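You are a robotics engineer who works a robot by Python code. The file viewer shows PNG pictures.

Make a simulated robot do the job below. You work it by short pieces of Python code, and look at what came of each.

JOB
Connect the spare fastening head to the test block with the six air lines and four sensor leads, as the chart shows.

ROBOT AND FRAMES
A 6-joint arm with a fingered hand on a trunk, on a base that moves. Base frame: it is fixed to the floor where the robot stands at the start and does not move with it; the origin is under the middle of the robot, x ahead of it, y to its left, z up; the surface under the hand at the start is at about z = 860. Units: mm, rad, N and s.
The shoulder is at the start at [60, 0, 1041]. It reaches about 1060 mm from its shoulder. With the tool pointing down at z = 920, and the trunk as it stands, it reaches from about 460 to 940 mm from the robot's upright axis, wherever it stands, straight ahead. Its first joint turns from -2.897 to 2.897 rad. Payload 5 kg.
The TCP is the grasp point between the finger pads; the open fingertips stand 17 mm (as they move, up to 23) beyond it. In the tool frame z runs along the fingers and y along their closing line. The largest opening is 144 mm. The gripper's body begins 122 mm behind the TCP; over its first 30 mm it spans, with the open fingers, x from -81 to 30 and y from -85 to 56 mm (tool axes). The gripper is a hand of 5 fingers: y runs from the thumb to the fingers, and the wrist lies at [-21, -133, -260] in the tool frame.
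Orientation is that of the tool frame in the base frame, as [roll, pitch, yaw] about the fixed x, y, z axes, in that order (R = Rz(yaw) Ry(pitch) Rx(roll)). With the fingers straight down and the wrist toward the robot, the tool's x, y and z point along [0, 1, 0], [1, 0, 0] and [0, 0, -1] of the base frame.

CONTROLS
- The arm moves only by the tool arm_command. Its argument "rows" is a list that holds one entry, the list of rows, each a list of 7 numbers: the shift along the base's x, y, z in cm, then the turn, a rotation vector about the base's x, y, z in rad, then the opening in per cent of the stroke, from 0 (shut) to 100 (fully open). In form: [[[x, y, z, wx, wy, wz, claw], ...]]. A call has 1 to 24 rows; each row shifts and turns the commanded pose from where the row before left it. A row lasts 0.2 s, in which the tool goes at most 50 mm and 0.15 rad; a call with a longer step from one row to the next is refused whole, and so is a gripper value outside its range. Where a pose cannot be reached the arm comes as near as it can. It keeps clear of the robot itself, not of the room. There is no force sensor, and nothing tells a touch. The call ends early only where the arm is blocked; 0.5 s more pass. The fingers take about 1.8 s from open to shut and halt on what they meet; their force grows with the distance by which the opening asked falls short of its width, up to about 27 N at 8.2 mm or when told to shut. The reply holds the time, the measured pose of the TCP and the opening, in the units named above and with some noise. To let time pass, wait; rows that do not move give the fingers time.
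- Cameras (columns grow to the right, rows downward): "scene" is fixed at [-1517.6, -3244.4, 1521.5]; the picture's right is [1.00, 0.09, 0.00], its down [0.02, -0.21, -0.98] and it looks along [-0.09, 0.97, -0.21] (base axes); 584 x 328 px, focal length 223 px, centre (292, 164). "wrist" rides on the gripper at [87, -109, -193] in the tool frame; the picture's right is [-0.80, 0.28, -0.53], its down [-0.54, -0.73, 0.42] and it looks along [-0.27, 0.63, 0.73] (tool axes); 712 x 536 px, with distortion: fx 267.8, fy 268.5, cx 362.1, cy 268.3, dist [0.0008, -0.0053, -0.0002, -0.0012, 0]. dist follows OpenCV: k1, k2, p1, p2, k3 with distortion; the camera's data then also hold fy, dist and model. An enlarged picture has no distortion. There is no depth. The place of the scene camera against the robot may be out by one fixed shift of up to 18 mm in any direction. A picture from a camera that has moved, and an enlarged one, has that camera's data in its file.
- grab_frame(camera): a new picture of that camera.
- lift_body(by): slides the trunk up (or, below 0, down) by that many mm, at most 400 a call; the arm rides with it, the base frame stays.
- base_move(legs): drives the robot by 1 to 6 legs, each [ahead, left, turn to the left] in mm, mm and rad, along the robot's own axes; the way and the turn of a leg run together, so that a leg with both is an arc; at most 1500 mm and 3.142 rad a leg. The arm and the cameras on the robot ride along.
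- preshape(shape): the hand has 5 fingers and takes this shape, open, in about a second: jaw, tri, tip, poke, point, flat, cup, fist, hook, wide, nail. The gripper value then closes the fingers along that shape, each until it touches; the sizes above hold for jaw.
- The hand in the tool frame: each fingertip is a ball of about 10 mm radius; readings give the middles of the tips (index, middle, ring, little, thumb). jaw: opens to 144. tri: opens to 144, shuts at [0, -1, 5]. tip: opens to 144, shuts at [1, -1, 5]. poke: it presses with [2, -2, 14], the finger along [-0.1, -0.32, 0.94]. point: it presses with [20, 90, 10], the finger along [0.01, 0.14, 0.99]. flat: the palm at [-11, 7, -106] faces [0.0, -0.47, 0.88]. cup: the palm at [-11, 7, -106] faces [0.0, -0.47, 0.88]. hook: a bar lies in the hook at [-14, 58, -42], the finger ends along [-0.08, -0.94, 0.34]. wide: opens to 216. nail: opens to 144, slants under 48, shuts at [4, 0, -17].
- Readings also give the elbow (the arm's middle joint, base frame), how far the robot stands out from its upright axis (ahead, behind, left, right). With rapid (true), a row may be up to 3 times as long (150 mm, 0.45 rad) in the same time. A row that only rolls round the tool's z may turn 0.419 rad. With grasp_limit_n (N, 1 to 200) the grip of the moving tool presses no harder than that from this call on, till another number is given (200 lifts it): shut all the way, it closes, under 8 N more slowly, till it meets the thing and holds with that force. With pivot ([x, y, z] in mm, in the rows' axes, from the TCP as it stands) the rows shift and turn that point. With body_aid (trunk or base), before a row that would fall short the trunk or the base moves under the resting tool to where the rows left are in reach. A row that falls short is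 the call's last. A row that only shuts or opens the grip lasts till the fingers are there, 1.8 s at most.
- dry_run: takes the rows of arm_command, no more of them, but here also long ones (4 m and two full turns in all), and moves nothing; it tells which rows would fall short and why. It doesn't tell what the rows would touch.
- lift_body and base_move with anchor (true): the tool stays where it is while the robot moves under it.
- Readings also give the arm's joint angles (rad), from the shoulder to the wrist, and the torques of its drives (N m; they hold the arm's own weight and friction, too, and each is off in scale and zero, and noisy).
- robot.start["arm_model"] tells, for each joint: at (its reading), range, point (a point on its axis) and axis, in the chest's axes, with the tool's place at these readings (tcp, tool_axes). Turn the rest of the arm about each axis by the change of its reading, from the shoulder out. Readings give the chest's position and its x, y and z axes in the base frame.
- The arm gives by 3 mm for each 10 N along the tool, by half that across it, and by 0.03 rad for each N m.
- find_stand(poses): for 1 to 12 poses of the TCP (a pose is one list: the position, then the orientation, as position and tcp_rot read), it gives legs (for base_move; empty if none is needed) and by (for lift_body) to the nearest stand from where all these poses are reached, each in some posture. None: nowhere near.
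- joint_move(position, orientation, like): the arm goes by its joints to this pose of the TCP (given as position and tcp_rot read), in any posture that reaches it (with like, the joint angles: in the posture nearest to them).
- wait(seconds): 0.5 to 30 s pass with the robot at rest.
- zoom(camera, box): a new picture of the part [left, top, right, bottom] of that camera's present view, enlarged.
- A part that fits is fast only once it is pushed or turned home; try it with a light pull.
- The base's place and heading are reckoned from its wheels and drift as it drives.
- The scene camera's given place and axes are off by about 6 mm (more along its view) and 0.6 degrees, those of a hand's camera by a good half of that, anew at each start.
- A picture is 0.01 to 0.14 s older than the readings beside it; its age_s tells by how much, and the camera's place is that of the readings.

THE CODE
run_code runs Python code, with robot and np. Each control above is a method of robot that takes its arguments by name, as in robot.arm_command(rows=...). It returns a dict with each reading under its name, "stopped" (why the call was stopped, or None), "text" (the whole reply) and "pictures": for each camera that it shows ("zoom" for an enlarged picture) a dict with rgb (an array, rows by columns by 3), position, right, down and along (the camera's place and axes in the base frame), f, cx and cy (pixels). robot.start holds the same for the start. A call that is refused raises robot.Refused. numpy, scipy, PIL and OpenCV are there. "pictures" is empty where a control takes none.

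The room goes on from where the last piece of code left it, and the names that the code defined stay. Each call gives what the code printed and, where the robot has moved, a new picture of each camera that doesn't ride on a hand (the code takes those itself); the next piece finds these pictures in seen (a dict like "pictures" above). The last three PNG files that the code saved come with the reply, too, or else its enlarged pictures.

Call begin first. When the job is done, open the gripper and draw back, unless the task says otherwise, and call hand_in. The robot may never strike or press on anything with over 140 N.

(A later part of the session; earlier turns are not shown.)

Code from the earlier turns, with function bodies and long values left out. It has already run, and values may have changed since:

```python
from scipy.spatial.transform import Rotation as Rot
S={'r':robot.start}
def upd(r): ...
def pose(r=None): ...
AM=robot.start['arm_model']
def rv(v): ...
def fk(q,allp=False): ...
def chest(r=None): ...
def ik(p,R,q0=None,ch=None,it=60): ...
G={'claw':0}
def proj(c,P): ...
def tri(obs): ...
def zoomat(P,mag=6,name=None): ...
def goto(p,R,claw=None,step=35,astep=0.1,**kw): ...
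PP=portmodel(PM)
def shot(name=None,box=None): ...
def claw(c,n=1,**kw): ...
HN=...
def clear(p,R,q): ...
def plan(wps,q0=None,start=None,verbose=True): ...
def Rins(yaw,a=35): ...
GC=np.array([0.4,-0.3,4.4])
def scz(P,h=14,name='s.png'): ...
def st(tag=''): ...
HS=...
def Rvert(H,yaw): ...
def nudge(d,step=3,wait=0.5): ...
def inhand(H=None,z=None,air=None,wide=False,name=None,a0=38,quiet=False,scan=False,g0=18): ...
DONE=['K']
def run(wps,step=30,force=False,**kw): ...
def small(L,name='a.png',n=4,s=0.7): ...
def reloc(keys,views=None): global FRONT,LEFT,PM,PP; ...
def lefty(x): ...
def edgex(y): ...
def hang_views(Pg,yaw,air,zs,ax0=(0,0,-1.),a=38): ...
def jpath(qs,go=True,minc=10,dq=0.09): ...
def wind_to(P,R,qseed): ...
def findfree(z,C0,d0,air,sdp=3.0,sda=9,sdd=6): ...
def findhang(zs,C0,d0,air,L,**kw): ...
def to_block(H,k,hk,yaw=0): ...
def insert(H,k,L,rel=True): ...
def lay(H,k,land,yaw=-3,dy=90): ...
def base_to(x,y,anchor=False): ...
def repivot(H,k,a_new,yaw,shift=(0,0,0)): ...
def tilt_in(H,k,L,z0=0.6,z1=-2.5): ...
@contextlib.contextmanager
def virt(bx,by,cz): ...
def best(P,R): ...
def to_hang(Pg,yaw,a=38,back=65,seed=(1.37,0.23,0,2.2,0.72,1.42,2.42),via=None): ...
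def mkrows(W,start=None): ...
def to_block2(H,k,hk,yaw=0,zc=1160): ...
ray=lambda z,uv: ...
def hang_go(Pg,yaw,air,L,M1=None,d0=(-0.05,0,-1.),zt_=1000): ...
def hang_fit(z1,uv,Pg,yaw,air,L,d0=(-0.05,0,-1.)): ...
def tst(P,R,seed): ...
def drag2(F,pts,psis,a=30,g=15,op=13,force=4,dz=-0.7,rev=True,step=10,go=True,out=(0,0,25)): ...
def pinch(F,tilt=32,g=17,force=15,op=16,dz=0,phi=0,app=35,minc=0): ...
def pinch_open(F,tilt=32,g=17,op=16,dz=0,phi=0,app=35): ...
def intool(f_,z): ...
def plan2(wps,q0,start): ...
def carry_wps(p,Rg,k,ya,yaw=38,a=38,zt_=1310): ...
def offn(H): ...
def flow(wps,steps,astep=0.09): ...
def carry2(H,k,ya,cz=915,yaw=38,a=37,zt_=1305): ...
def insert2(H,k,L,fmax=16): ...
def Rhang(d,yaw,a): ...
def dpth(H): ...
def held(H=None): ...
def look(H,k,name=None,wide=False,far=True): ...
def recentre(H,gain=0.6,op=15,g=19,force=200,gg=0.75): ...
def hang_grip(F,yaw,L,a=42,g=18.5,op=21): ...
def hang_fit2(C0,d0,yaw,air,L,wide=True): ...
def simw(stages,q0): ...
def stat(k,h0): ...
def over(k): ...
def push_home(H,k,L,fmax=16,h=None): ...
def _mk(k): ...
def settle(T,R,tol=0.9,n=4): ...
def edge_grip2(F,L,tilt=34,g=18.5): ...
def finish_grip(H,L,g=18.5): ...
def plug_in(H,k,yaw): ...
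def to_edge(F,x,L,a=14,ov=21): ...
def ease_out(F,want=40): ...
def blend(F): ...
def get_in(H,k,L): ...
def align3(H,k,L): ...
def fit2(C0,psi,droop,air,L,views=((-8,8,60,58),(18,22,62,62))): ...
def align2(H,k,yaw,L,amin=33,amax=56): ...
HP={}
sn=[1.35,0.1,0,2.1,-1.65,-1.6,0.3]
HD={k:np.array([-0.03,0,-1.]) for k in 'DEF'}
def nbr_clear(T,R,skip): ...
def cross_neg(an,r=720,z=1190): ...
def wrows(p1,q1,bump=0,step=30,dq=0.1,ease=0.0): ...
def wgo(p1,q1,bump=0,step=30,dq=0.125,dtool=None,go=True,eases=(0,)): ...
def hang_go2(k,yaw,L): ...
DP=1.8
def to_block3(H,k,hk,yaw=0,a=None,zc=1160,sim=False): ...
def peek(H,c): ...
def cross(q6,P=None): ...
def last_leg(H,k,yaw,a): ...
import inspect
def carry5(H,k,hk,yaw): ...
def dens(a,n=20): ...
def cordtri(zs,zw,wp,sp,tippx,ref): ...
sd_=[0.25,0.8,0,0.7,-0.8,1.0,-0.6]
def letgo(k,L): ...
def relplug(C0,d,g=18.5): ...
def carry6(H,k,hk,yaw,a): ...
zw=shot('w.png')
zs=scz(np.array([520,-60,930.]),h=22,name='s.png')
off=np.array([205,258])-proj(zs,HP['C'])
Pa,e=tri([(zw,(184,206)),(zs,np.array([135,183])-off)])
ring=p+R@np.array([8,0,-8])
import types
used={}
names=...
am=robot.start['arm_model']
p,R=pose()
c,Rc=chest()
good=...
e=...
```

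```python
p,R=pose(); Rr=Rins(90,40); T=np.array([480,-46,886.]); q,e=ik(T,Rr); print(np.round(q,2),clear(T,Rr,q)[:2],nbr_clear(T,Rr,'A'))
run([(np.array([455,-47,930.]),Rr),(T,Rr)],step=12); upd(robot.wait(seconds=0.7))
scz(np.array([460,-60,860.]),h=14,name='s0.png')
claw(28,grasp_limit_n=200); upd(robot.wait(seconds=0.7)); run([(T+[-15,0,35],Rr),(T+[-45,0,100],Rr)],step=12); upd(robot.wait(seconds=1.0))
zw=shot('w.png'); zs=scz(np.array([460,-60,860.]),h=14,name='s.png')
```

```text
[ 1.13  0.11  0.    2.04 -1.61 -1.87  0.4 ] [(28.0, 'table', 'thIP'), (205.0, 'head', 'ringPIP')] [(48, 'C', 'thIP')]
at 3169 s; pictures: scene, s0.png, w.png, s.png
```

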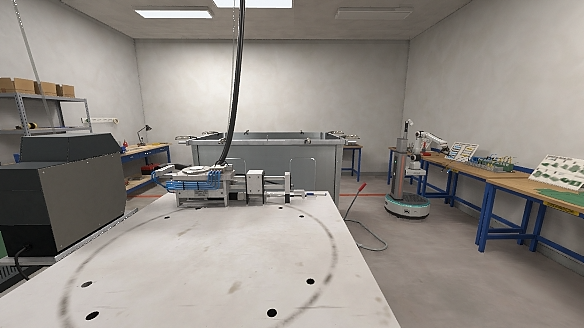

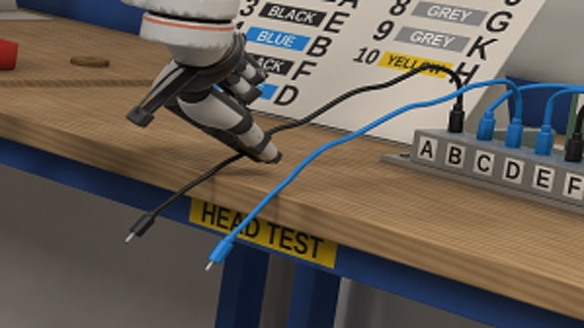

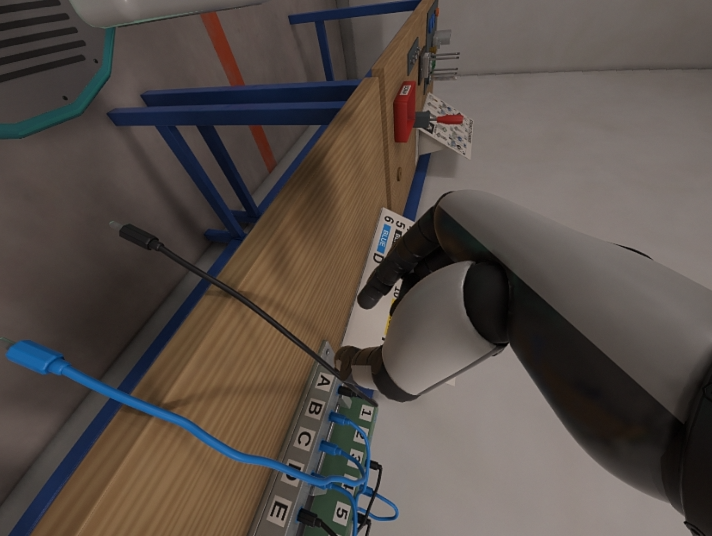

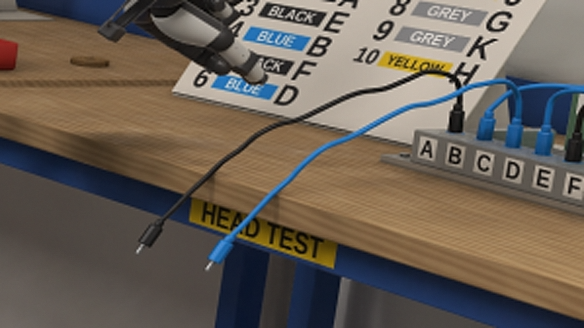

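```python
off=np.array([222,251])-proj(zs,HP['C']); Pa,e=tri([(zw,(137,236)),(zs,np.array([150,235])-off)]); print(Pa,e)
zz=zoomat(Pa,6); f_=findfree(zz,Pa,np.array([-0.55,0,-0.835]),True,sdp=6,sda=10,sdd=10); print(f_['C'],f_['M'][:,2],f_['s'])
HP['A']=0.5*(Pa+f_['C']); HD['A']=f_['M'][:,2]; claw(18)
L=[]; Fh=hang_go2('A',106,L); small(L,n=2,s=1)
for yaw in (100,110):
  for a in (41,44,47):
    R=Rhang(HD['A'],yaw,a); T=HP['A']+(14-18.5)*HD['A']-R@GC; q,e=ik(T,R,sn)
    print(yaw,a,nbr_clear(T,R,'A'),clear(T,R,q)[:1],np.round(q,2))
```

```text
[363.56 -41.79 783.03] [0.37847761560291604, 0.3784776156029227]
[370.78 -37.61 776.13] [-0.48  0.02 -0.88] 13.074212539022014
pre [(16, 'A', 'idx'), (63, 'C', 'thIP')] (46.0, 'table', 'ringPIP')
wgo 2 (145.0, 'table', 'idxmid') ease 0 j2 -0.21
first [370.27 -36.61 779.35] [-0.47  0.02 -0.88] 13.8
view [370.27 -36.61 779.35] [-0.47  0.02 -0.88] s 13.8
view [369.23 -34.84 777.62] [-0.48  0.   -0.88] s 15.4
tri [367.37 -39.03 782.45] [0.69 0.69] size [368.23 -37.63 780.82] final [367.8  -38.33 781.63] [-0.48  0.01 -0.88]
100 41 [(50, 'C', 'thbase')] [(12.0, 'table', 'litPIP')] [ 1.1   0.26  0.    1.97 -2.02 -1.94  0.67]
100 44 [(48, 'C', 'thbase')] [(7.0, 'table', 'litPIP')] [ 1.07  0.26  0.    1.95 -2.04 -1.95  0.72]
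100 47 [(46, 'C', 'thbase')] [(2.0, 'table', 'litPIP')] [ 1.04  0.27  0.    1.93 -2.06 -1.95  0.78]
110 41 [(35, 'C', 'thbase')] [(15.0, 'table', 'litPIP')] [ 1.07  0.36  0.    1.86 -1.97 -2.12  0.69]
110 44 [(33, 'C', 'thbase')] [(11.0, 'table', 'litPIP')] [ 1.05  0.36  0.    1.85 -1.99 -2.13  0.74]
110 47 [(32, 'C', 'thbase')] [(6.0, 'table', 'litPIP')] [ 1.02  0.37  0.    1.83 -2.01 -2.13  0.79]
at 3176 s; pictures: scene, a.png
```

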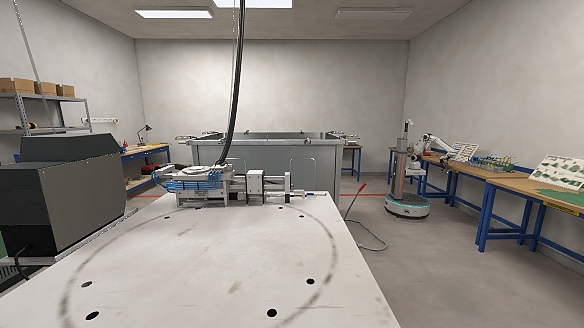

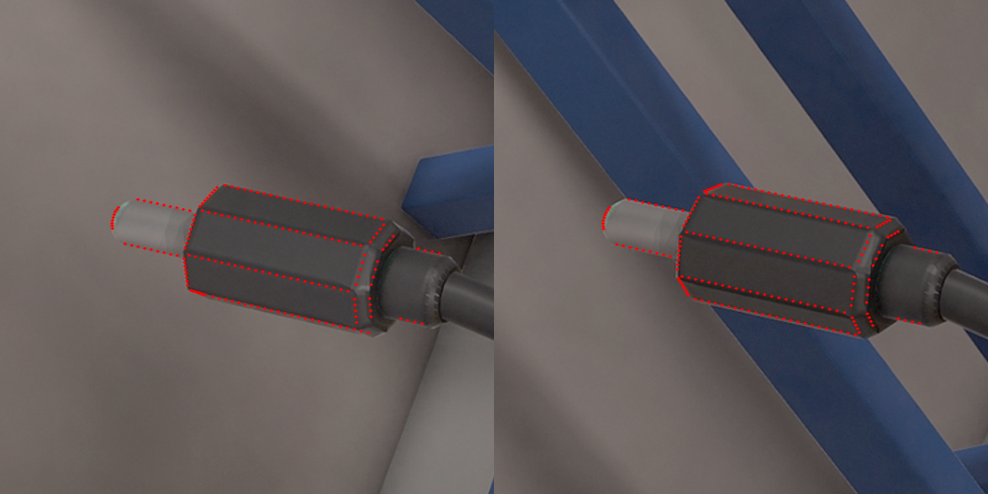

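```python
def finish_grip(H,L,g=18.0):
    for i in range(6):
        if abs(dpth(H)-DP)<1.0 and abs(abs(H['g'])-g)<1.5: break
        H=recentre(H,0.5,force=5,g=g); L.append(H['im'])
        if abs(S['r']['fingertips'][4][0]-S['r']['fingertips'][0][0])>4.5: raise RuntimeError('finger pushed aside')
    else: raise RuntimeError('not centred')
    claw(0,n=2,grasp_limit_n=200); st('full'); held(); H=inhand(H); print('   dp %.1f'%dpth(H)); L.append(H['im']); return H
DP=1.0
d=Fh['M'][:,2]; R=Rhang(d,108,43); back=np.cross(R[:,1],d); back*=-np.sign(back@R[:,2]); back/=np.linalg.norm(back)
Fh2=dict(Fh); Fh2['C']=Fh['C']+2.8*back; Fh2['O']=Fh['O']+2.8*back
L=[]
try: H=hang_grip(Fh2,108,L,a=43,g=17.8,op=18)
finally:
    if L: small(L,n=3,s=0.9)
    shot('w.png')
```

```text
an 2 (16.0, 'table', 'litPIP')
Traceback (most recent call last):
  File "code299", line 12, in <module>
    try: H=hang_grip(Fh2,108,L,a=43,g=17.8,op=18)
           ~~~~~~~~~^^^^^^^^^^^^^^^^^^^^^^^^^^^^^
  File "code182", line 32, in hang_grip
    goto(T+back*2,R,step=6); upd(robot.wait(seconds=0.5)); settle(T,R); claw(0,n=2); st('shut'); held()
                                                           ~~~~~~^^^^^
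  File "code200", line 6, in settle
    e=err(T,R)[:3]
      ~~~^^^^^
TypeError: 'numpy.float64' object is not callable
at 3180 s; pictures: scene, w.png
```

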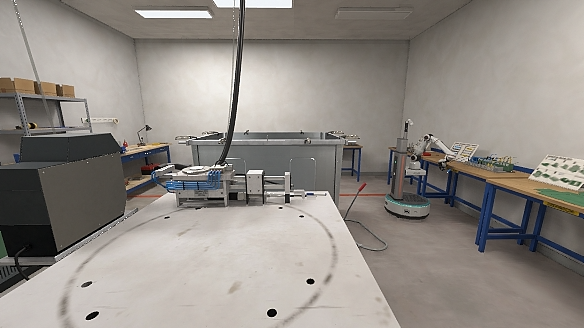

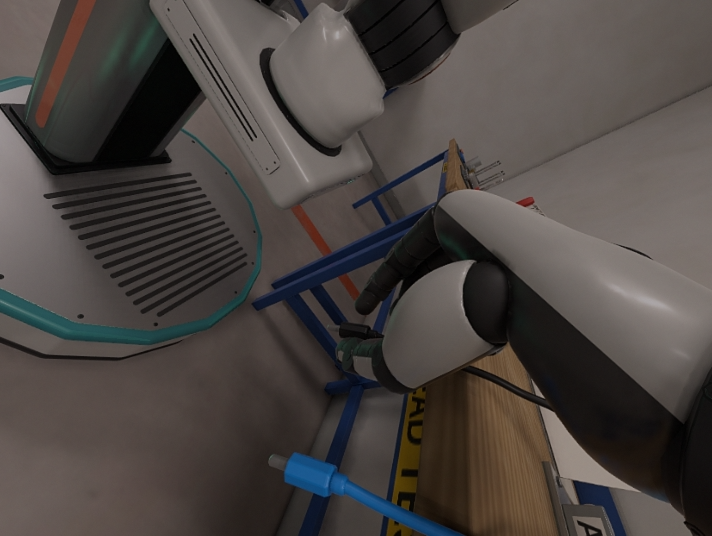

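```python
def _scan():
    import linecache,ast,re
    defs={}
    for fn in sorted([k for k in linecache.cache if re.fullmatch(r'code\d+',k)],key=lambda s:int(s[4:])):
        src=''.join(linecache.getlines(fn))
        try: tr=ast.parse(src)
        except Exception: continue
        for nd in tr.body:
            if isinstance(nd,ast.FunctionDef): defs[nd.name]=(fn,ast.get_source_segment(src,nd))
            elif isinstance(nd,ast.Assign) and isinstance(nd.value,ast.Lambda) and isinstance(nd.targets[0],ast.Name): defs[nd.targets[0].id]=(fn,ast.get_source_segment(src,nd))
    return defs
_defs=_scan(); print(len(_defs))
for _n,(_fn,_s) in _defs.items():
    if not callable(globals().get(_n)): print('LOST',_n,_fn,'\n',_s)
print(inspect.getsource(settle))
import linecache; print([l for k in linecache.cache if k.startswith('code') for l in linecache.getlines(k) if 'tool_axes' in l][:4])
```

```text
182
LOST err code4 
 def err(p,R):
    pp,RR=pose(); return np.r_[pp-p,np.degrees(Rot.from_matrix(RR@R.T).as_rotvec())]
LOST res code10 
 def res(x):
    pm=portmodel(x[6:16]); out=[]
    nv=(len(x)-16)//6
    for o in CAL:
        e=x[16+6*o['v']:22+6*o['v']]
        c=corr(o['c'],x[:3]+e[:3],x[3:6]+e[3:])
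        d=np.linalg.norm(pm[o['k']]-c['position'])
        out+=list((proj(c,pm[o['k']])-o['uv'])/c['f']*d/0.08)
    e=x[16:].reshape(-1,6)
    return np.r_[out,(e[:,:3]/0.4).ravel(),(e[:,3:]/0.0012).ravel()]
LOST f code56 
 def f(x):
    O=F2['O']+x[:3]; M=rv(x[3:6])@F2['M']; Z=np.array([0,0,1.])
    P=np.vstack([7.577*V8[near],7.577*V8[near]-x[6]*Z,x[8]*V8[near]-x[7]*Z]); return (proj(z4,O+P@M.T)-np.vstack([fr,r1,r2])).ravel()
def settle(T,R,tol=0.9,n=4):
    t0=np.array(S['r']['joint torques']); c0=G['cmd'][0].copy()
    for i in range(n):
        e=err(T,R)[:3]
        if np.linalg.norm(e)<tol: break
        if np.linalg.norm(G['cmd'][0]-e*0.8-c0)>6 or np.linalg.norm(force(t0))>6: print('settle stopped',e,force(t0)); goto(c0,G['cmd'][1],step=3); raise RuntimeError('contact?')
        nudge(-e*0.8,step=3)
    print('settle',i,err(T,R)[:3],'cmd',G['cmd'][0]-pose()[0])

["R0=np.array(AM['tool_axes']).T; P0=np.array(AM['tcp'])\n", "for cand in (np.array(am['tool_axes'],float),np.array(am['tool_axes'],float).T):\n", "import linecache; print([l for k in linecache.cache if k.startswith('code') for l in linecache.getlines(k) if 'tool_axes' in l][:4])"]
at 3180 s; pictures: none, as the robot has not moved
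```

```python
exec(_defs['err'][1]); R0=np.array(AM['tool_axes']).T
p,R=G['cmd']; back=np.cross(R[:,1],d); back*=-np.sign(back@R[:,2]); back/=np.linalg.norm(back); T=p-2*back
settle(T,R); f_,Cc=relplug(HP['A'],HD['A'],g=17.8)
claw(0,n=2); st('shut'); held(); L=[]
try:
    H=inhand(air=True,a0=43,g0=17.8); L.append(H['im']); print('dp %.1f'%dpth(H)); H=finish_grip(H,L,17.8)
finally: small(L,n=3,s=0.9)
```

```text
settle stopped [-0.82  0.4   1.89] [ 0.45 -0.12 -0.39]
Traceback (most recent call last):
  File "code301", line 3, in <module>
    settle(T,R); f_,Cc=relplug(HP['A'],HD['A'],g=17.8)
    ~~~~~~^^^^^
  File "code200", line 8, in settle
    if np.linalg.norm(G['cmd'][0]-e*0.8-c0)>6 or np.linalg.norm(force(t0))>6: print('settle stopped',e,force(t0)); goto(c0,G['cmd'][1],step=3); raise RuntimeError('contact?')
                                                                                                                                                ^^^^^^^^^^^^^^^^^^^^^^^^^^^^^^
RuntimeError: contact?
at 3182 s; pictures: scene
```

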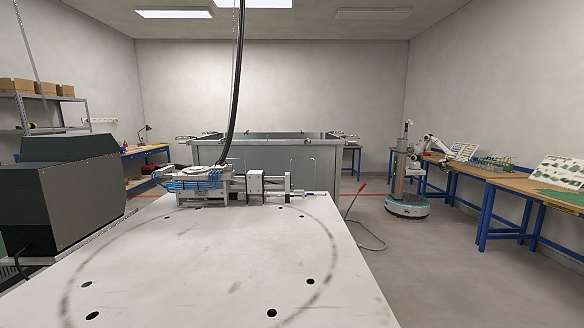

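```python
upd(robot.wait(seconds=0.5)); print(G['cmd'][0],pose()[0],T)
f_,Cc=relplug(HP['A'],HD['A'],g=17.8); small([f_['im']],n=1,s=1)
```

```text
[364.27 -40.9  791.6 ] [360.3 -42.1 795. ] [365.92 -40.2  790.71]
plug [367.  -38.3 783.9] [-0.47  0.01 -0.88] s 14.5 want-pinch: along -0.4 back -8.8 side -0.2 | cam-based [ 6.4  1.1 -3.1] u -0.309909882317026 0.8437963699531403 -0.43917983838031427
at 3182 s; pictures: scene, a.png
```

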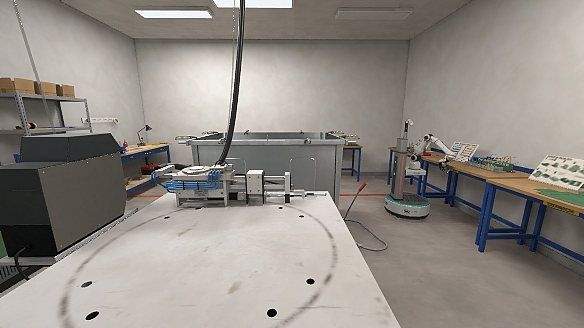

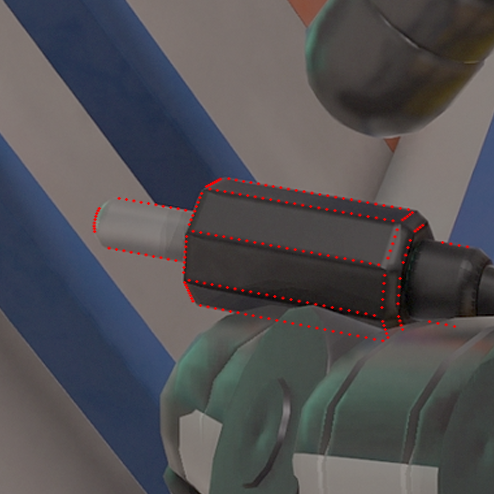

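```python
def servo_open(k,g,tb=-2.2,n=3):
    for i in range(n):
        p,R=pose(); za=zoomat(HP[k],6); f=findfree(za,HP[k],HD[k],True,sdp=4,sda=10,sdd=7); dd=f['M'][:,2]
        u=(za['position']-f['C']); u/=np.linalg.norm(u); want=f['C']+3.5*u+(14-g)*dd; e=want-(za['tool'][0]+za['tool'][1]@GC)
        b=np.cross(R[:,1],dd); b*=-np.sign(b@R[:,2]); b/=np.linalg.norm(b); sd=np.cross(dd,b)
        print('s %.1f along %.1f back %.1f side %.1f'%(f['s'],e@dd,e@b,e@sd)); assert f['s']>7
        mv=(e@dd)*dd+(e@b-tb)*b+np.clip(e@sd,-3,3)*0.5*sd
        if abs(e@dd)<0.9 and abs(e@b-tb)<0.8: break
        assert np.linalg.norm(mv)<12
        nudge(mv*0.9,step=3); upd(robot.wait(seconds=0.5))
servo_open('A',17.8,n=4)
claw(0,n=2); st('shut'); held(); L=[]
try:
    H=inhand(air=True,a0=43,g0=17.8); L.append(H['im']); print('dp %.1f'%dpth(H)); H=finish_grip(H,L,17.8)
finally: small(L,n=3,s=0.9)
```

```text
s 14.5 along -0.4 back -6.7 side -1.6
s 16.2 along 1.3 back -6.5 side 0.1
s 16.7 along -0.0 back -1.2 side -0.1
s 16.7 along 0.2 back -2.6 side 0.4
shut [366.2 -40.3 790.8] 7.9 [ 1.6 14.5  6.4] [ -0.9 -16.1   4.3] [ -1.14 -20.67 -10.52   0.85  -1.1    0.28]
hand tip [22.42 -0.67 24.73] tilt 44.8 skew -1.0 grip -15.1 off [ 1.27  0.27 -1.27] pri [ 0.44  1.28 -0.41] 117 / 225 44:10.3 44:10.3 48:10.2
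dp 1.8
settle 1 [-0.27 -0.16  0.53] cmd [ 3.99  1.29 -2.47]
shut [366.5 -40.6 793.3] 8.6 [-0.1 15.4  5.7] [  0.  -16.    3.8] [ -1.32 -20.49 -10.58   0.88  -1.08   0.28]
hand tip [23.71  0.1  27.65] tilt 45.1 skew -0.4 grip -18.8 off [ 0.49  0.23 -0.48] pri [0.38 0.08 0.08] 121 / 216 44:11.0 47:10.9 43:10.8
   dp 0.7
full [366.6 -40.6 793.3] 6.8 [ 2.7 14.5  6.1] [ -0.4 -14.2   3. ] [ -1.37 -20.6  -10.58   0.83  -1.09   0.3 ]
hand tip [24.58 -1.86 26.59] tilt 44.8 skew -4.4 grip -18.0 off [ 0.62  0.05 -0.62] pri [ 0.09  1.   -0.09] 125 / 227 43:10.9 47:10.9 44:10.9
   dp 0.9
at 3195 s; pictures: scene, a.png
```

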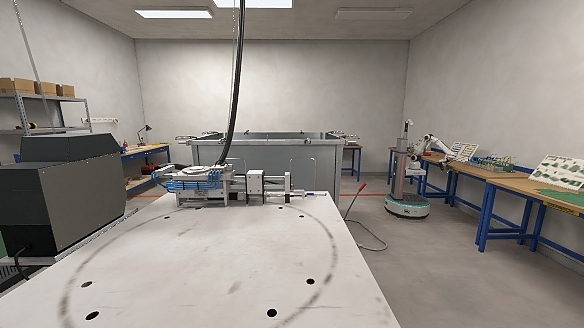

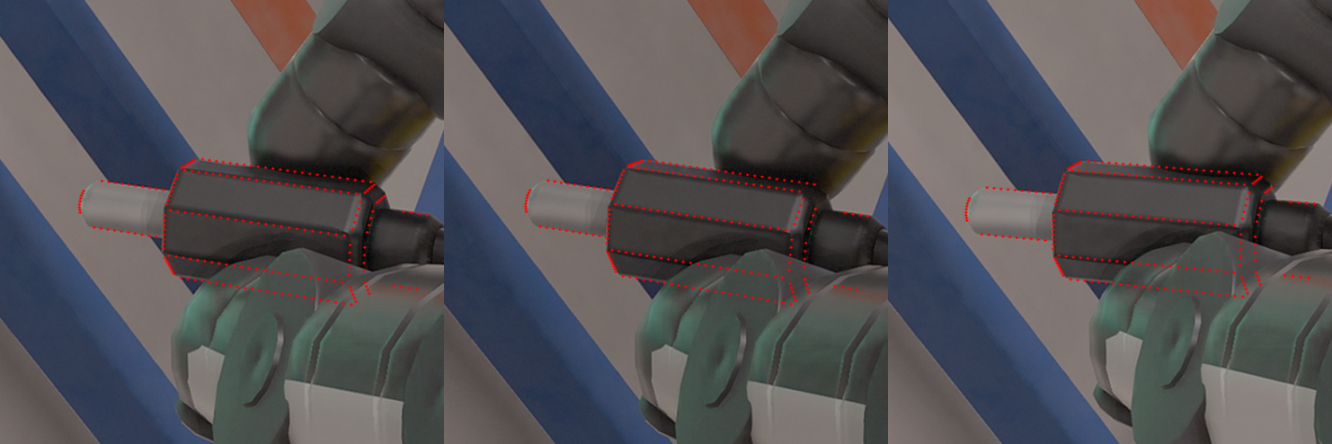

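```python
def chk(H,tag):
    held(); H2=inhand(H,wide=True); print('  ',tag,'dp %.1f'%dpth(H2),'gap %.1f'%(S['r']['fingertips'][0][1]-S['r']['fingertips'][4][1])); return H2
def staged(H,k,hk,yaw,a,L,zc=1160):
    p,R=G['cmd']; Ri=Rins(yaw,a); Ph=PP[hk]; P=PP[k]; dt=H['M'][:,2]
    to_block3(H,k,hk,yaw=yaw,a=a,zc=zc,sim=True)
    flow([(p+[-10,0,70],R),(np.r_[p[0]+5,p[1],985],Rins(82,H['tilt']))],[18,24]); H=chk(H,'top'); L.append(H['im'])
    if not -0.6<dpth(H)<3.2: print('grip moving'); return H,False
    M1=np.array([Ph[0]-15,min(Ph[1],P[1])-25,zc-10]); M2=np.array([Ph[0]+45,(Ph[1]+P[1])/2-10,zc+5])
    wgo(M1,[0,0,0,0,-1.15,-0.5,-0.15],bump=25,eases=(0,-0.25,-0.5,-0.75)); H=chk(H,'M1'); L.append(H['im'])
    try: wgo(M2,[0,0,0,0,-1.15,0.35,-0.15])
    except RuntimeError as e: print('ERR',e); held(); cross(0.35,M2)
    held(); last_leg(H,k,yaw,a); return H,True
L=[]
try: H,ok=staged(H,'2','A',8,42,L)
finally:
    if L: small(L,'b.png',n=2,s=0.8) if False else small(L,n=2,s=0.8)
H=peek(H,[790,-60,1000])
```

```text
wp [ 884.19  -54.81 1060.31] q [ 0.18  0.56  0.    0.96 -0.8   0.87 -0.61] err 0.0 jump 0.04 |j6| 0.87 lim 0.92 (61.0, 'chart', 'palm')
wp [ 896.19  -54.81 1032.31] q [ 0.17  0.6   0.    0.97 -0.82  0.82 -0.55] err 0.0 jump 0.06 |j6| 0.82 lim 0.94 (49.0, 'chart', 'palm')
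wp [896.19 -54.81 984.31] q [ 0.17  0.59  0.    1.1  -0.88  0.71 -0.4 ] err 0.0 jump 0.15 |j6| 0.71 lim 1.06 (29.0, 'block', 'thIP')
wgo 16 (152.0, 'table', 'idxmid') ease -0.25 j2 -0.29 [ 0.05 -0.12 -0.99] [ 0.31 -0.28 -0.91] [ 0.43 -0.38 -0.82] [ 0.36 -0.49 -0.8 ]
wgo 7 (170.0, 'chart', 'idxmcp') ease 0 j2 -0.19 [ 0.33 -0.47 -0.82] [ 0.28 -0.42 -0.86] [ 0.23 -0.37 -0.9 ] [ 0.19 -0.3  -0.94]
wgo 5 (93.0, 'chart', 'idxmcp') ease 0 j2 0.05 [ 0.13 -0.27 -0.95] [ 0.07 -0.23 -0.97] [ 0.02 -0.18 -0.98] [-0.03 -0.12 -0.99] [-0.07 -0.06 -1.  ]
hand tip [25.67 -1.22 27.  ] tilt 43.0 skew -4.9 grip -18.2 off [ 0.23  0.46 -0.19] pri [ 0.76 -0.59  0.18] 125 / 218 43:13.0 43:12.9 42:12.7
   top dp 0.3 gap 27.6
wgo 16 (155.0, 'table', 'idxmid') ease -0.25 j2 -0.29
hand tip [25.85 -1.23 26.75] tilt 43.8 skew -4.1 grip -17.9 off [ 0.53  0.44 -0.51] pri [ 0.74 -0.66 -0.27] 118 / 218 44:14.7 44:14.7 44:14.7
   M1 dp 0.7 gap 28.6
wgo 7 (170.0, 'chart', 'idxmcp') ease 0 j2 -0.20
wgo 5 (93.0, 'chart', 'idxmcp') ease 0 j2 0.04
hand tip [24.86  0.65 26.99] tilt 42.8 skew -0.5 grip -17.8 off [-0.1   0.45  0.11] pri [0.75 0.56 0.6 ] 129 / 216 43:11.5 43:11.5 43:11.4
dp -0.1
at 3209 s; pictures: scene, a.png, w.png, s.png
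```

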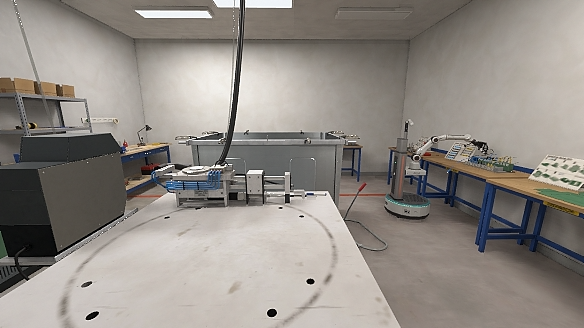

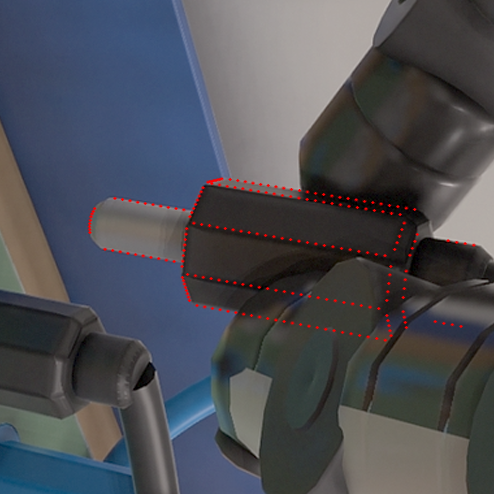

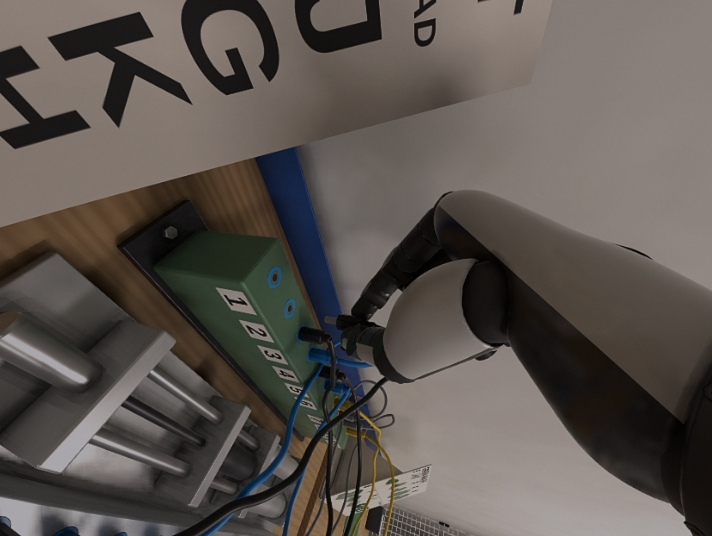

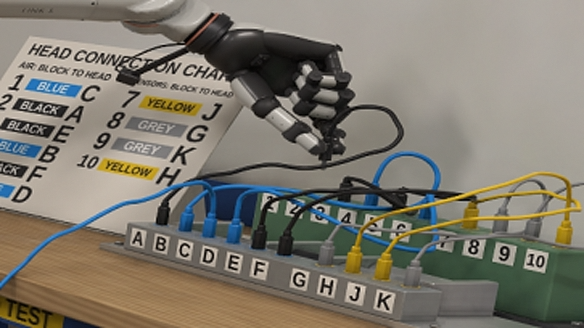

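```python
print(G['cmd'][0]-pose()[0]); H,ok=plug_in(H,'2',8); print(ok,DONE)
```

```text
[ 3.49  0.89 -1.59]
[(27.0, 'block', 'thIP'), (39.0, 'chart', 'palm2')]
hand tip [23.65 -1.49 27.43] tilt 43.7 skew -4.3 grip -18.3 off [-0.04  0.22  0.07] pri [ 0.37  0.62 -0.56] 122 / 227 44:10.0 44:10.0 44:10.0
rings [('2', np.float64(0.96)), ('1', np.float64(0.96))] dx [ 0.18 -1.2   0.49] [0.18 0.01 0.03] res 0.4829936273209756
tip-port [-6.45 -0.34 11.55] depth -3.69 lat -5.31 lean [-3.75 -1.24]
   dp -0.1 s 10.0
hand tip [23.41 -1.76 27.38] tilt 44.3 skew -4.4 grip -18.1 off [ 0.11  0.02 -0.11] pri [ 0.03  0.56 -0.62] 124 / 227 45:9.8 43:9.8 43:9.6
rings [('2', np.float64(0.88)), ('1', np.float64(0.92))] dx [-1.   -1.08 -0.15] [ 0.1  -0.07  0.  ] res 0.4026675284983596
tip-port [-0.56 -1.14  3.5 ] depth 0.58 lat -1.13 lean [-3.84 -1.83]
   dp 0.2 s 9.8
free [896.  -52.1 999.5] 6.7 [ 1.6 14.4  6.3] [ -1.1 -13.8   3.7] [ -1.27 -32.02 -17.65  -1.14  -2.32   0.32]
in [897.1 -51.3 993.2] 6.9 [ 1.6 14.4  6.3] [ -1.1 -13.8   3.7] [ -1.5  -30.17 -17.18  -0.97  -1.98   0.36]
F [-2.95  0.7   1.9 ]
hand tip [23.46 -1.96 27.41] tilt 43.4 skew -5.1 grip -18.2 off [-0.2   0.19  0.23] pri [ 0.32  0.31 -0.35] 104 / 227 43:9.1 43:9.1 41:9.0
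rings [('2', np.float64(0.86)), ('1', np.float64(0.89))] dx [-0.17 -1.12 -0.34] [ 0.05 -0.    0.  ] res 0.6867360082644631
tip-port [ 0.58 -0.8  -3.71] depth 0.99 lat -0.01 lean [-4.54 -1.2 ]
   dp -0.3 s 9.1
entered True
gap 10.2 top [0.61 1.42] over [0.54 0.13] s 7.8 F [-2.08  1.01  4.78] z 989.5
gap 7.1 top [0.3  1.21] over [1.04 0.73] s 8.3 F [-1.87  1.    4.99] z 987.8
gap 5.7 top [0.46 1.46] over [-0.52  1.45] s 8.4 F [ 0.53 -0.88  9.54] z 986.0
gap 5.5 top [0.28 1.14] over [-0.72  0.95] s 8.0 F [-0.74  1.04 11.45] z 986.7
gap 1.2 top [ 0.78 -0.99] over [-0.5 -0.5] s 7.2 F [-2.85  1.87  8.38] z 983.9
gap -0.0 top [ 0.43 -0.38] over [-2.1   0.09] s 8.2 F [-2.92  1.49 10.7 ] z 982.2
gap 0.7 top [-0.96  1.2 ] over [-2.08  0.04] s 7.6 F [-2.54  2.72 13.29] z 982.0
gap 0.6 top [-0.6  0.9] over [-1.88  0.14] s 7.6 F [-2.8   1.24 15.  ] z 981.7
gap 0.2 top [ 0.32 -0.18] over [-1.53  0.29] s 7.6 F [-1.76  2.37 17.19] z 979.4
pull 981.9:4.0 982.2:1.5 982.3:-0.5 980.7:-1.8 980.8:-4.5
seat 2 gap -0.2 xy [ 0.14 -0.23] lean [4.63 2.4 ] s 12.7
home True
True ['K', 'J', 'H', '10', 'G', '9', '8', '7', 'F', 'E', 'D', 'C', 'B', 'A', '6', '5', '4', '3', '2']
at 3244 s; pictures: scene, a.png
```

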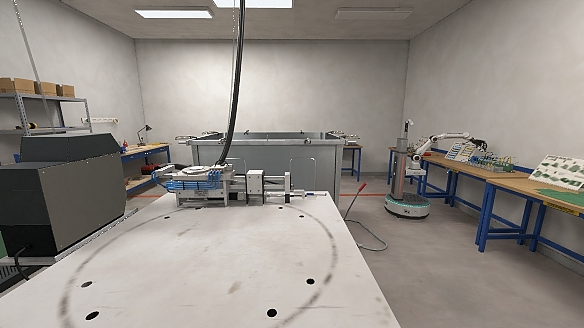

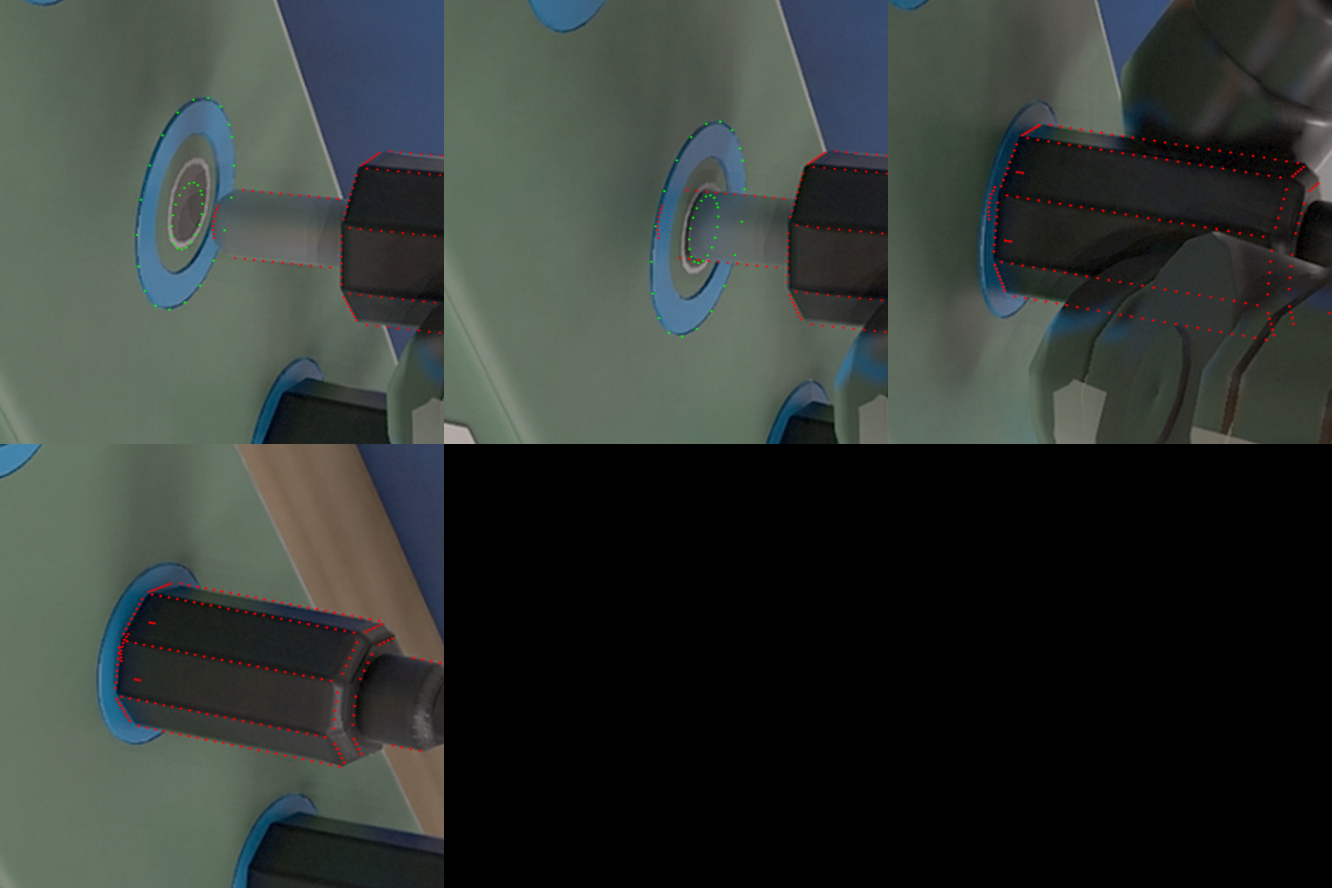

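```python
HP.pop('A',None)
zs=scz(PP['2']+[0,0,70],h=11,name='s0.png')
def _go():
    p,R=G['cmd']; T=p+[-50,-10,95]; print(clear(T,R,ik(T,R)[0])[:1]); run([(T,R)]); upd(robot.wait(seconds=0.5))
_go(); shot('w.png'); scz(np.array([700,-100,950.]),h=20,name='s.png')
def _ev():
  for yaw in (30,40,50,60):
    for tl in (44,48):
        Hx=dict(H); Hx['tilt']=tl; sk=np.radians(-4.5); a=np.radians(tl); Mx=np.eye(3); Mx[:,2]=[np.cos(a)*np.cos(sk),np.sin(sk),np.sin(a)*np.cos(sk)]; Hx['M']=Mx
        R=Rvert(Hx,yaw); T=PP['1']+[0,0,17]-R@GC; q,e=ik(T,R,sd_)
        cs=[[c for c in clear(T+d,R,ik(T+d,R,q)[0]) if c[1]=='chart'][0] for d in (np.zeros(3),np.array([0,0,20.]),np.array([0,0,55.]),np.array([-12,0,85.]))]
        Pn=T+HS[:,:3]@R.T; dd=[min(np.linalg.norm(Pn[i]-(PP['2']+[0,0,h]))-(7.5 if h<35 else 3)-HS[i,3] for h in (5,15,25,33,50,65)) for i in range(len(Pn))]
        print(yaw,tl,np.round(q,2),[(int(c[0]),c[2]) for c in cs],'plug2',round(min(dd)),HN[int(np.argmin(dd))],clear(T,R,q)[0])
print(H['M'][:,2],H['tilt']); _ev()
```

```text
[(99.0, 'chart', 'idxmcp')]
[ 0.72 -0.09  0.69] 43.449133965036104
30 44 [ 0.26  0.42  0.    1.38  0.11  0.36 -1.3 ] [(21, 'palm'), (22, 'idxmcp'), (24, 'idxmcp'), (37, 'idxmcp')] plug2 20 thumb (21.0, 'chart', 'palm')
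30 48 [ 0.28  0.44  0.    1.32  0.15  0.47 -1.36] [(26, 'idxmcp'), (26, 'idxmcp'), (28, 'idxmcp'), (40, 'idxmcp')] plug2 19 thumb (26.0, 'chart', 'idxmcp')
40 44 [ 0.33  0.42  0.    1.37  0.59  0.48 -1.93] [(20, 'idxmcp'), (21, 'idxmcp'), (28, 'idxmcp'), (46, 'idxmcp')] plug2 16 thumb (20.0, 'chart', 'idxmcp')
40 48 [ 0.34  0.46  0.    1.3   0.5   0.6  -1.86] [(24, 'idxmcp'), (25, 'idxmcp'), (32, 'idxmcp'), (49, 'idxmcp')] plug2 16 thumb (24.0, 'chart', 'idxmcp')
50 44 [ 0.39  0.46  0.    1.32  0.74  0.7  -2.29] [(23, 'idxmcp'), (26, 'idxmcp'), (37, 'idxmcp'), (54, 'idxmid')] plug2 12 thumb (23.0, 'chart', 'idxmcp')
50 48 [ 0.4   0.5   0.    1.23  0.63  0.8  -2.19] [(26, 'idxmcp'), (30, 'idxmcp'), (40, 'idxmcp'), (56, 'idxmid')] plug2 12 thumb (26.0, 'block', 'thIP')
60 44 [ 0.45  0.52  0.    1.23  0.75  0.94 -2.52] [(30, 'idxmcp'), (36, 'idxmcp'), (49, 'idxmcp'), (56, 'idxmid')] plug2 9 thumb (24.0, 'block', 'thIP')
60 48 [ 0.45  0.57  0.    1.13  0.64  1.03 -2.42] [(33, 'idxmcp'), (39, 'idxmcp'), (51, 'idxmcp'), (58, 'idxmid')] plug2 8 thumb (25.0, 'block', 'thIP')
at 3245 s; pictures: scene, s0.png, w.png, s.png
```

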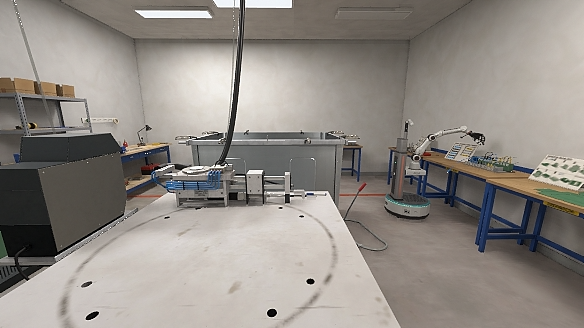

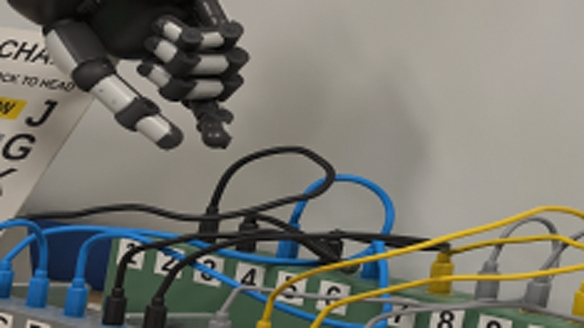

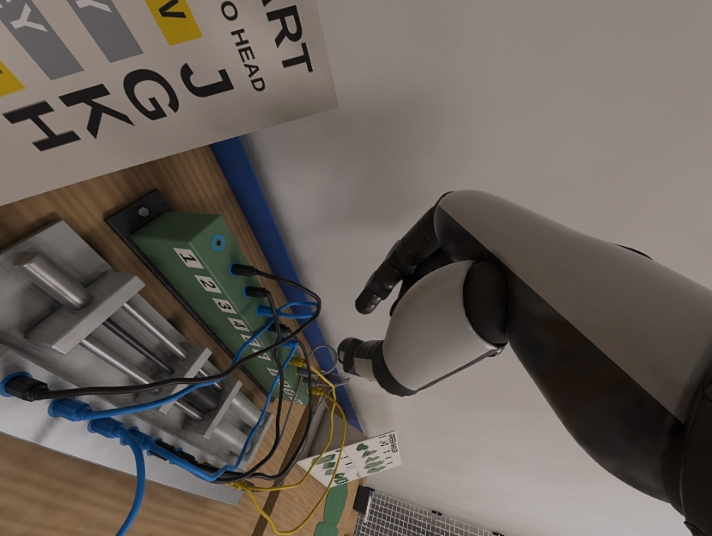

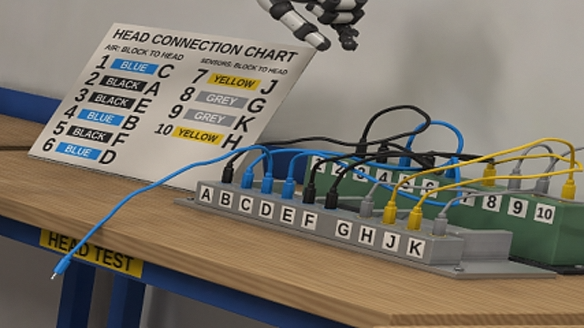

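```python
L=[]; Fh=hang_go2('C',106,L); small(L,n=2,s=1); shot('w.png')
def _ev():
  for yaw in (100,110):
    for a in (44,47,50):
        R=Rhang(HD['C'],yaw,a); T=HP['C']+(14-18)*HD['C']-R@GC; q,e=ik(T,R,sn)
        print(yaw,a,clear(T,R,q)[:1],np.round(q,2))
_ev(); print(G['cmd'][0]-pose()[0])
```

```text
pre [(16, 'C', 'thumb')] (42.0, 'table', 'thIP')
wgo 6 (116.0, 'chart', 'idxmcp') ease 0 j2 -0.03
wgo 8 (206.0, 'chart', 'idxmcp') ease 0 j2 -0.19
[ 0.39 -0.16  0.    1.84 -0.95  0.01 -0.35] [ 0.61 -0.19  0.    1.96 -1.15 -0.55 -0.15] time_s: 3248.1
position: [713.3, -85.4, 1189.3]
tcp_rot: [2.64, 1.27, 1.562]
width: 28.0
shape: tip
fingertips: [[1.3, 23.2, 5.8], [-11.7, -5.2, -66.7], [-36.2, -10.2, -78.0], [-51.8, -11.6, -87.2], [-0.1, -24.1, 4.1]]
joint angles: [0.393, -0.157, 0.0, 1.843, -0.948, 0.01, -0.353]
joint torques: [-1.92, -15.89, 0.91, -18.9, 0.09, -1.71, 0.34]
elbow: [93.6, 230.0, 1268.1]
out of reach, approached as far as the arm can: row 4 (row 4: the arm can't take that pose from this posture; short by 5.0 mm and 0.07 rad)
joints allow a turn about the tool's z of: [0.0, 0.0]
trunk travel left (down, up): [-321.0, 269.0]
robot x, y, heading: [50.4, 226.8, -0.021]
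stands out: [708.0, 319.0, 319.0, 332.0]
chest position: [50.9, 224.1, 912.9]
chest axes: [[0.9999, -0.0152, -0.0005], [0.0152, 0.9999, 0.0], [0.0005, 0.0, 1.0]]
Traceback (most recent call last):
  File "code307", line 1, in <module>
    L=[]; Fh=hang_go2('C',106,L); small(L,n=2,s=1); shot('w.png')
             ~~~~~~~~^^^^^^^^^^^
  File "code234", line 22, in hang_go2
    b=np.array(S['r']['robot x, y, heading'][:2]); cross_neg(np.arctan2(*(Pg[:2]-b)[::-1])*0.55)
                                                   ~~~~~~~~~^^^^^^^^^^^^^^^^^^^^^^^^^^^^^^^^^^^^
  File "code233", line 3, in cross_neg
    wgo(M+(p-M)*0.35,[0,0,0,0,-1.15,0.4,-0.15]); wgo(M,[0,0,0,0,-1.15,-0.55,-0.15])
                                                 ~~~^^^^^^^^^^^^^^^^^^^^^^^^^^^^^^^
  File "code234", line 17, in wgo
    if G['cmd'] is None or np.abs(q-W[-1][2]).max()>0.15: print(q,W[-1][2],r['text']); raise RuntimeError('path')
                                                                                       ^^^^^^^^^^^^^^^^^^^^^^^^^^
RuntimeError: path
at 3248 s; pictures: scene
```

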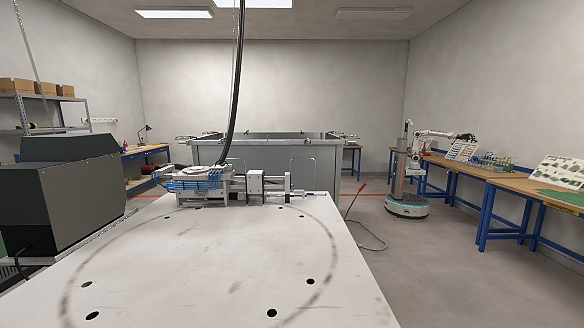

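```python
cross(-0.5,pose()[0]+[-10,0,0]); print(np.round(S['r']['joint angles'],2))
L=[]; Fh=hang_go2('C',106,L); small(L,n=2,s=1); shot('w.png')
def _ev():
  for yaw in (100,110):
    for a in (44,47,50):
        R=Rhang(HD['C'],yaw,a); T=HP['C']+(14-18)*HD['C']-R@GC; q,e=ik(T,R,sn)
        print(yaw,a,clear(T,R,q)[:1],np.round(q,2))
_ev(); print(G['cmd'][0]-pose()[0])
```

```text
wgo 5 (221.0, 'table', 'cam') ease 0 j2 -0.19
[ 0.56 -0.19  0.    1.97 -0.97 -0.49 -0.33]
pre [(16, 'C', 'thumb')] (42.0, 'table', 'thIP')
wgo 14 (142.0, 'table', 'idxmid') ease 0 j2 -0.30
first [ 382.71 -147.53  785.18] [-0.48 -0.01 -0.88] 14.8
view [ 382.71 -147.53  785.18] [-0.48 -0.01 -0.88] s 14.8
view [ 383.32 -145.67  785.89] [-0.47 -0.02 -0.88] s 13.7
tri [ 380.99 -149.42  789.2 ] [0.66 0.66] size [ 381.56 -148.55  788.05] final [ 381.27 -148.98  788.62] [-0.47 -0.01 -0.88]
100 44 [(9.0, 'table', 'litPIP')] [ 1.13  0.49  0.    1.58 -1.98 -2.13  0.82]
100 47 [(5.0, 'table', 'litPIP')] [ 1.11  0.5   0.    1.57 -2.01 -2.14  0.87]
100 50 [(2.0, 'table', 'litPIP')] [ 1.09  0.51  0.    1.55 -2.03 -2.15  0.93]
110 44 [(12.0, 'table', 'litPIP')] [ 1.11  0.6   0.    1.46 -1.89 -2.36  0.89]
110 47 [(8.0, 'table', 'litPIP')] [ 1.09  0.6   0.    1.44 -1.91 -2.37  0.93]
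110 50 [(5.0, 'table', 'litPIP')] [ 1.07  0.61  0.    1.43 -1.93 -2.38  0.98]
[-1.41  0.14 -0.9 ]
at 3259 s; pictures: scene, a.png, w.png
```

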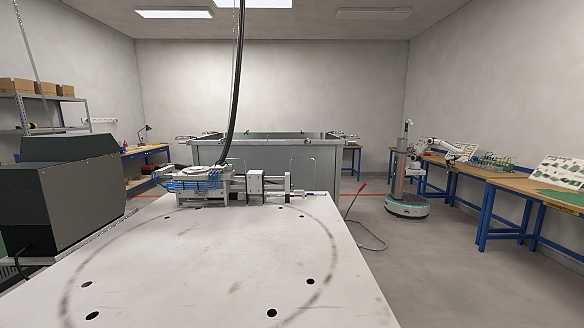

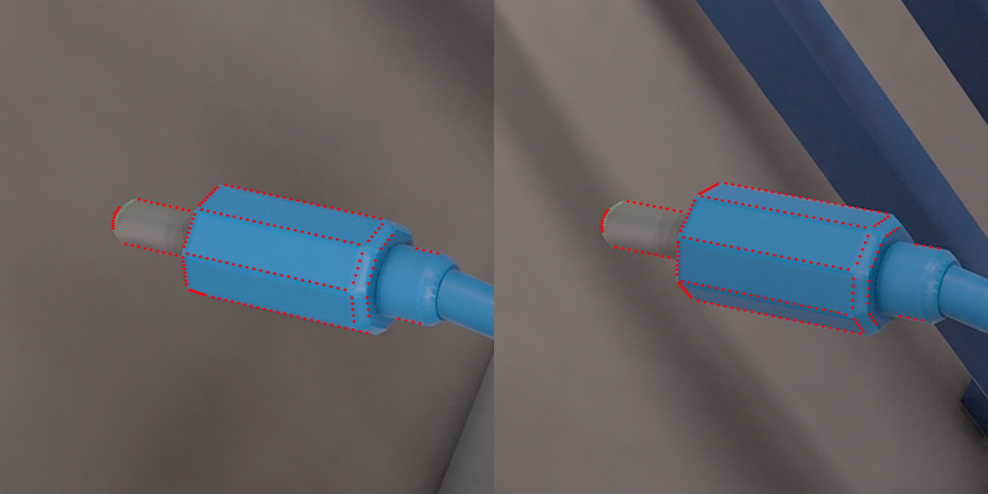

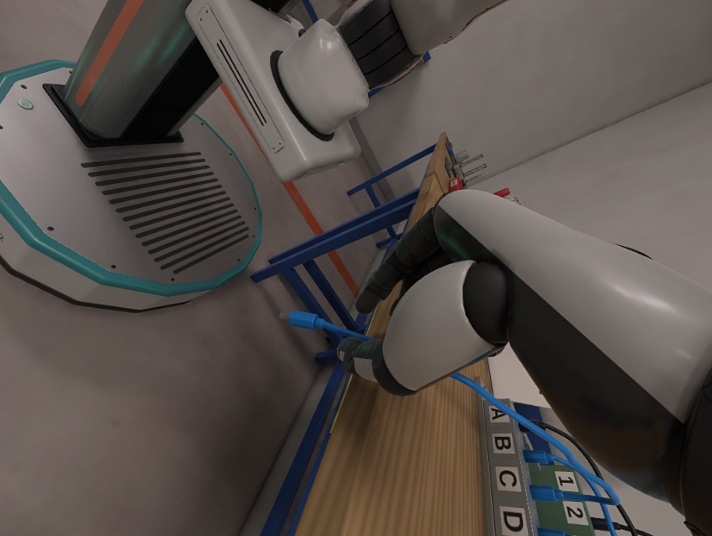

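```python
def hang_grip3(k,F,yaw,L,a,g,tb=-1.2):
    d=F['M'][:,2]; R=Rhang(d,yaw,a)
    y=F['M'].T@R[:,1]; an=(np.degrees(np.arctan2(y[1],y[0]))+22.5)%45-22.5; R=rv(d*np.radians(-np.clip(an,-12,12)))@R
    back=np.cross(R[:,1],d); back*=-np.sign(back@R[:,2]); T=F['O']-g*d-R@GC+0.5*back
    c=clear(T,R,ik(T,R)[0])[0]; print('an %.0f'%an,c); assert c[0]>=6
    claw(18,grasp_limit_n=5); run([(T+back*45,R),(T+back*22,R)],step=15)
    ok,q=plan([(T,R)],verbose=False); assert ok
    goto(T+back*3,R,step=6); upd(robot.wait(seconds=0.5)); servo_open(k,g,tb=tb,n=4); claw(0,n=2); st('shut'); held()
    H=inhand(air=True,a0=a,g0=g); L.append(H['im']); print('   dp %.1f'%dpth(H)); return finish_grip(H,L,g)
DP=1.3; L=[]
try: H=hang_grip3('C',Fh,108,L,44,17.8)
finally:
    if L: small(L,n=3,s=0.9)
    shot('w.png')
to_block3(H,'1','C',yaw=43,a=46,sim=True)
```

```text
an 8 (14.0, 'table', 'litPIP')
s 16.9 along -0.8 back 1.5 side -0.2
s 16.5 along -0.4 back -1.0 side 0.1
shut [ 379.5 -152.4  799.8] 11.1 [ 2.1 12.6  5.7] [  0.  -17.1   4.8] [ -1.3  -26.91 -11.54   0.67  -0.55   0.25]
hand tip [21.99 -2.71 27.25] tilt 45.6 skew -2.0 grip -16.2 off [-0.29  0.2   0.3 ] pri [0.34 0.14 0.05] 134 / 225 46:12.7 46:12.7 46:12.6
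   dp -0.4
settle 3 [-0.83 -1.31 -0.34] cmd [-1.64  0.9   0.37]
shut [ 380.  -153.3  800.3] 7.5 [ 2.  12.6  5.9] [  0.5 -17.5   4.2] [ -1.39 -26.92 -11.58   0.64  -0.56   0.28]
hand tip [22.49 -2.81 31.11] tilt 46.1 skew -1.8 grip -19.3 off [-1.97  0.32  1.91] pri [ 0.53  0.29 -1.18] 141 / 225 47:13.5 47:13.5 46:13.3
   dp -2.7
settle 3 [-0.15 -0.32  0.24] cmd [-2.04  0.87  0.1 ]
shut [ 381.  -152.9  798.7] 7.3 [ 0.8 12.2  5.7] [  0.3 -17.2   3.7] [ -1.28 -27.01 -11.47   0.69  -0.56   0.26]
hand tip [23.53 -2.62 26.95] tilt 45.8 skew -1.5 grip -17.8 off [ 0.71  0.34 -0.68] pri [ 0.57  0.08 -0.68] 140 / 225 46:13.6 46:13.5 46:13.3
   dp 1.0
full [ 381.  -152.9  798.7] 6.8 [ 3.2 12.8  5.4] [ -0.1 -16.    3.6] [ -1.25 -26.6  -11.65   0.7   -0.6    0.28]
hand tip [23.85 -3.94 27.4 ] tilt 45.4 skew -5.9 grip -17.9 off [-0.11  0.54  0.19] pri [ 0.91 -0.19 -0.09] 149 / 227 45:13.5 45:13.5 45:13.3
   dp -0.2
Traceback (most recent call last):
  File "code309", line 15, in <module>
    to_block3(H,'1','C',yaw=43,a=46,sim=True)
    ~~~~~~~~~^^^^^^^^^^^^^^^^^^^^^^^^^^^^^^^^
  File "code236", line 6, in to_block3
    ok,q1=plan(W1,verbose=False); assert ok
                                         ^^
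AssertionError
at 3283 s; pictures: scene, a.png, w.png
```

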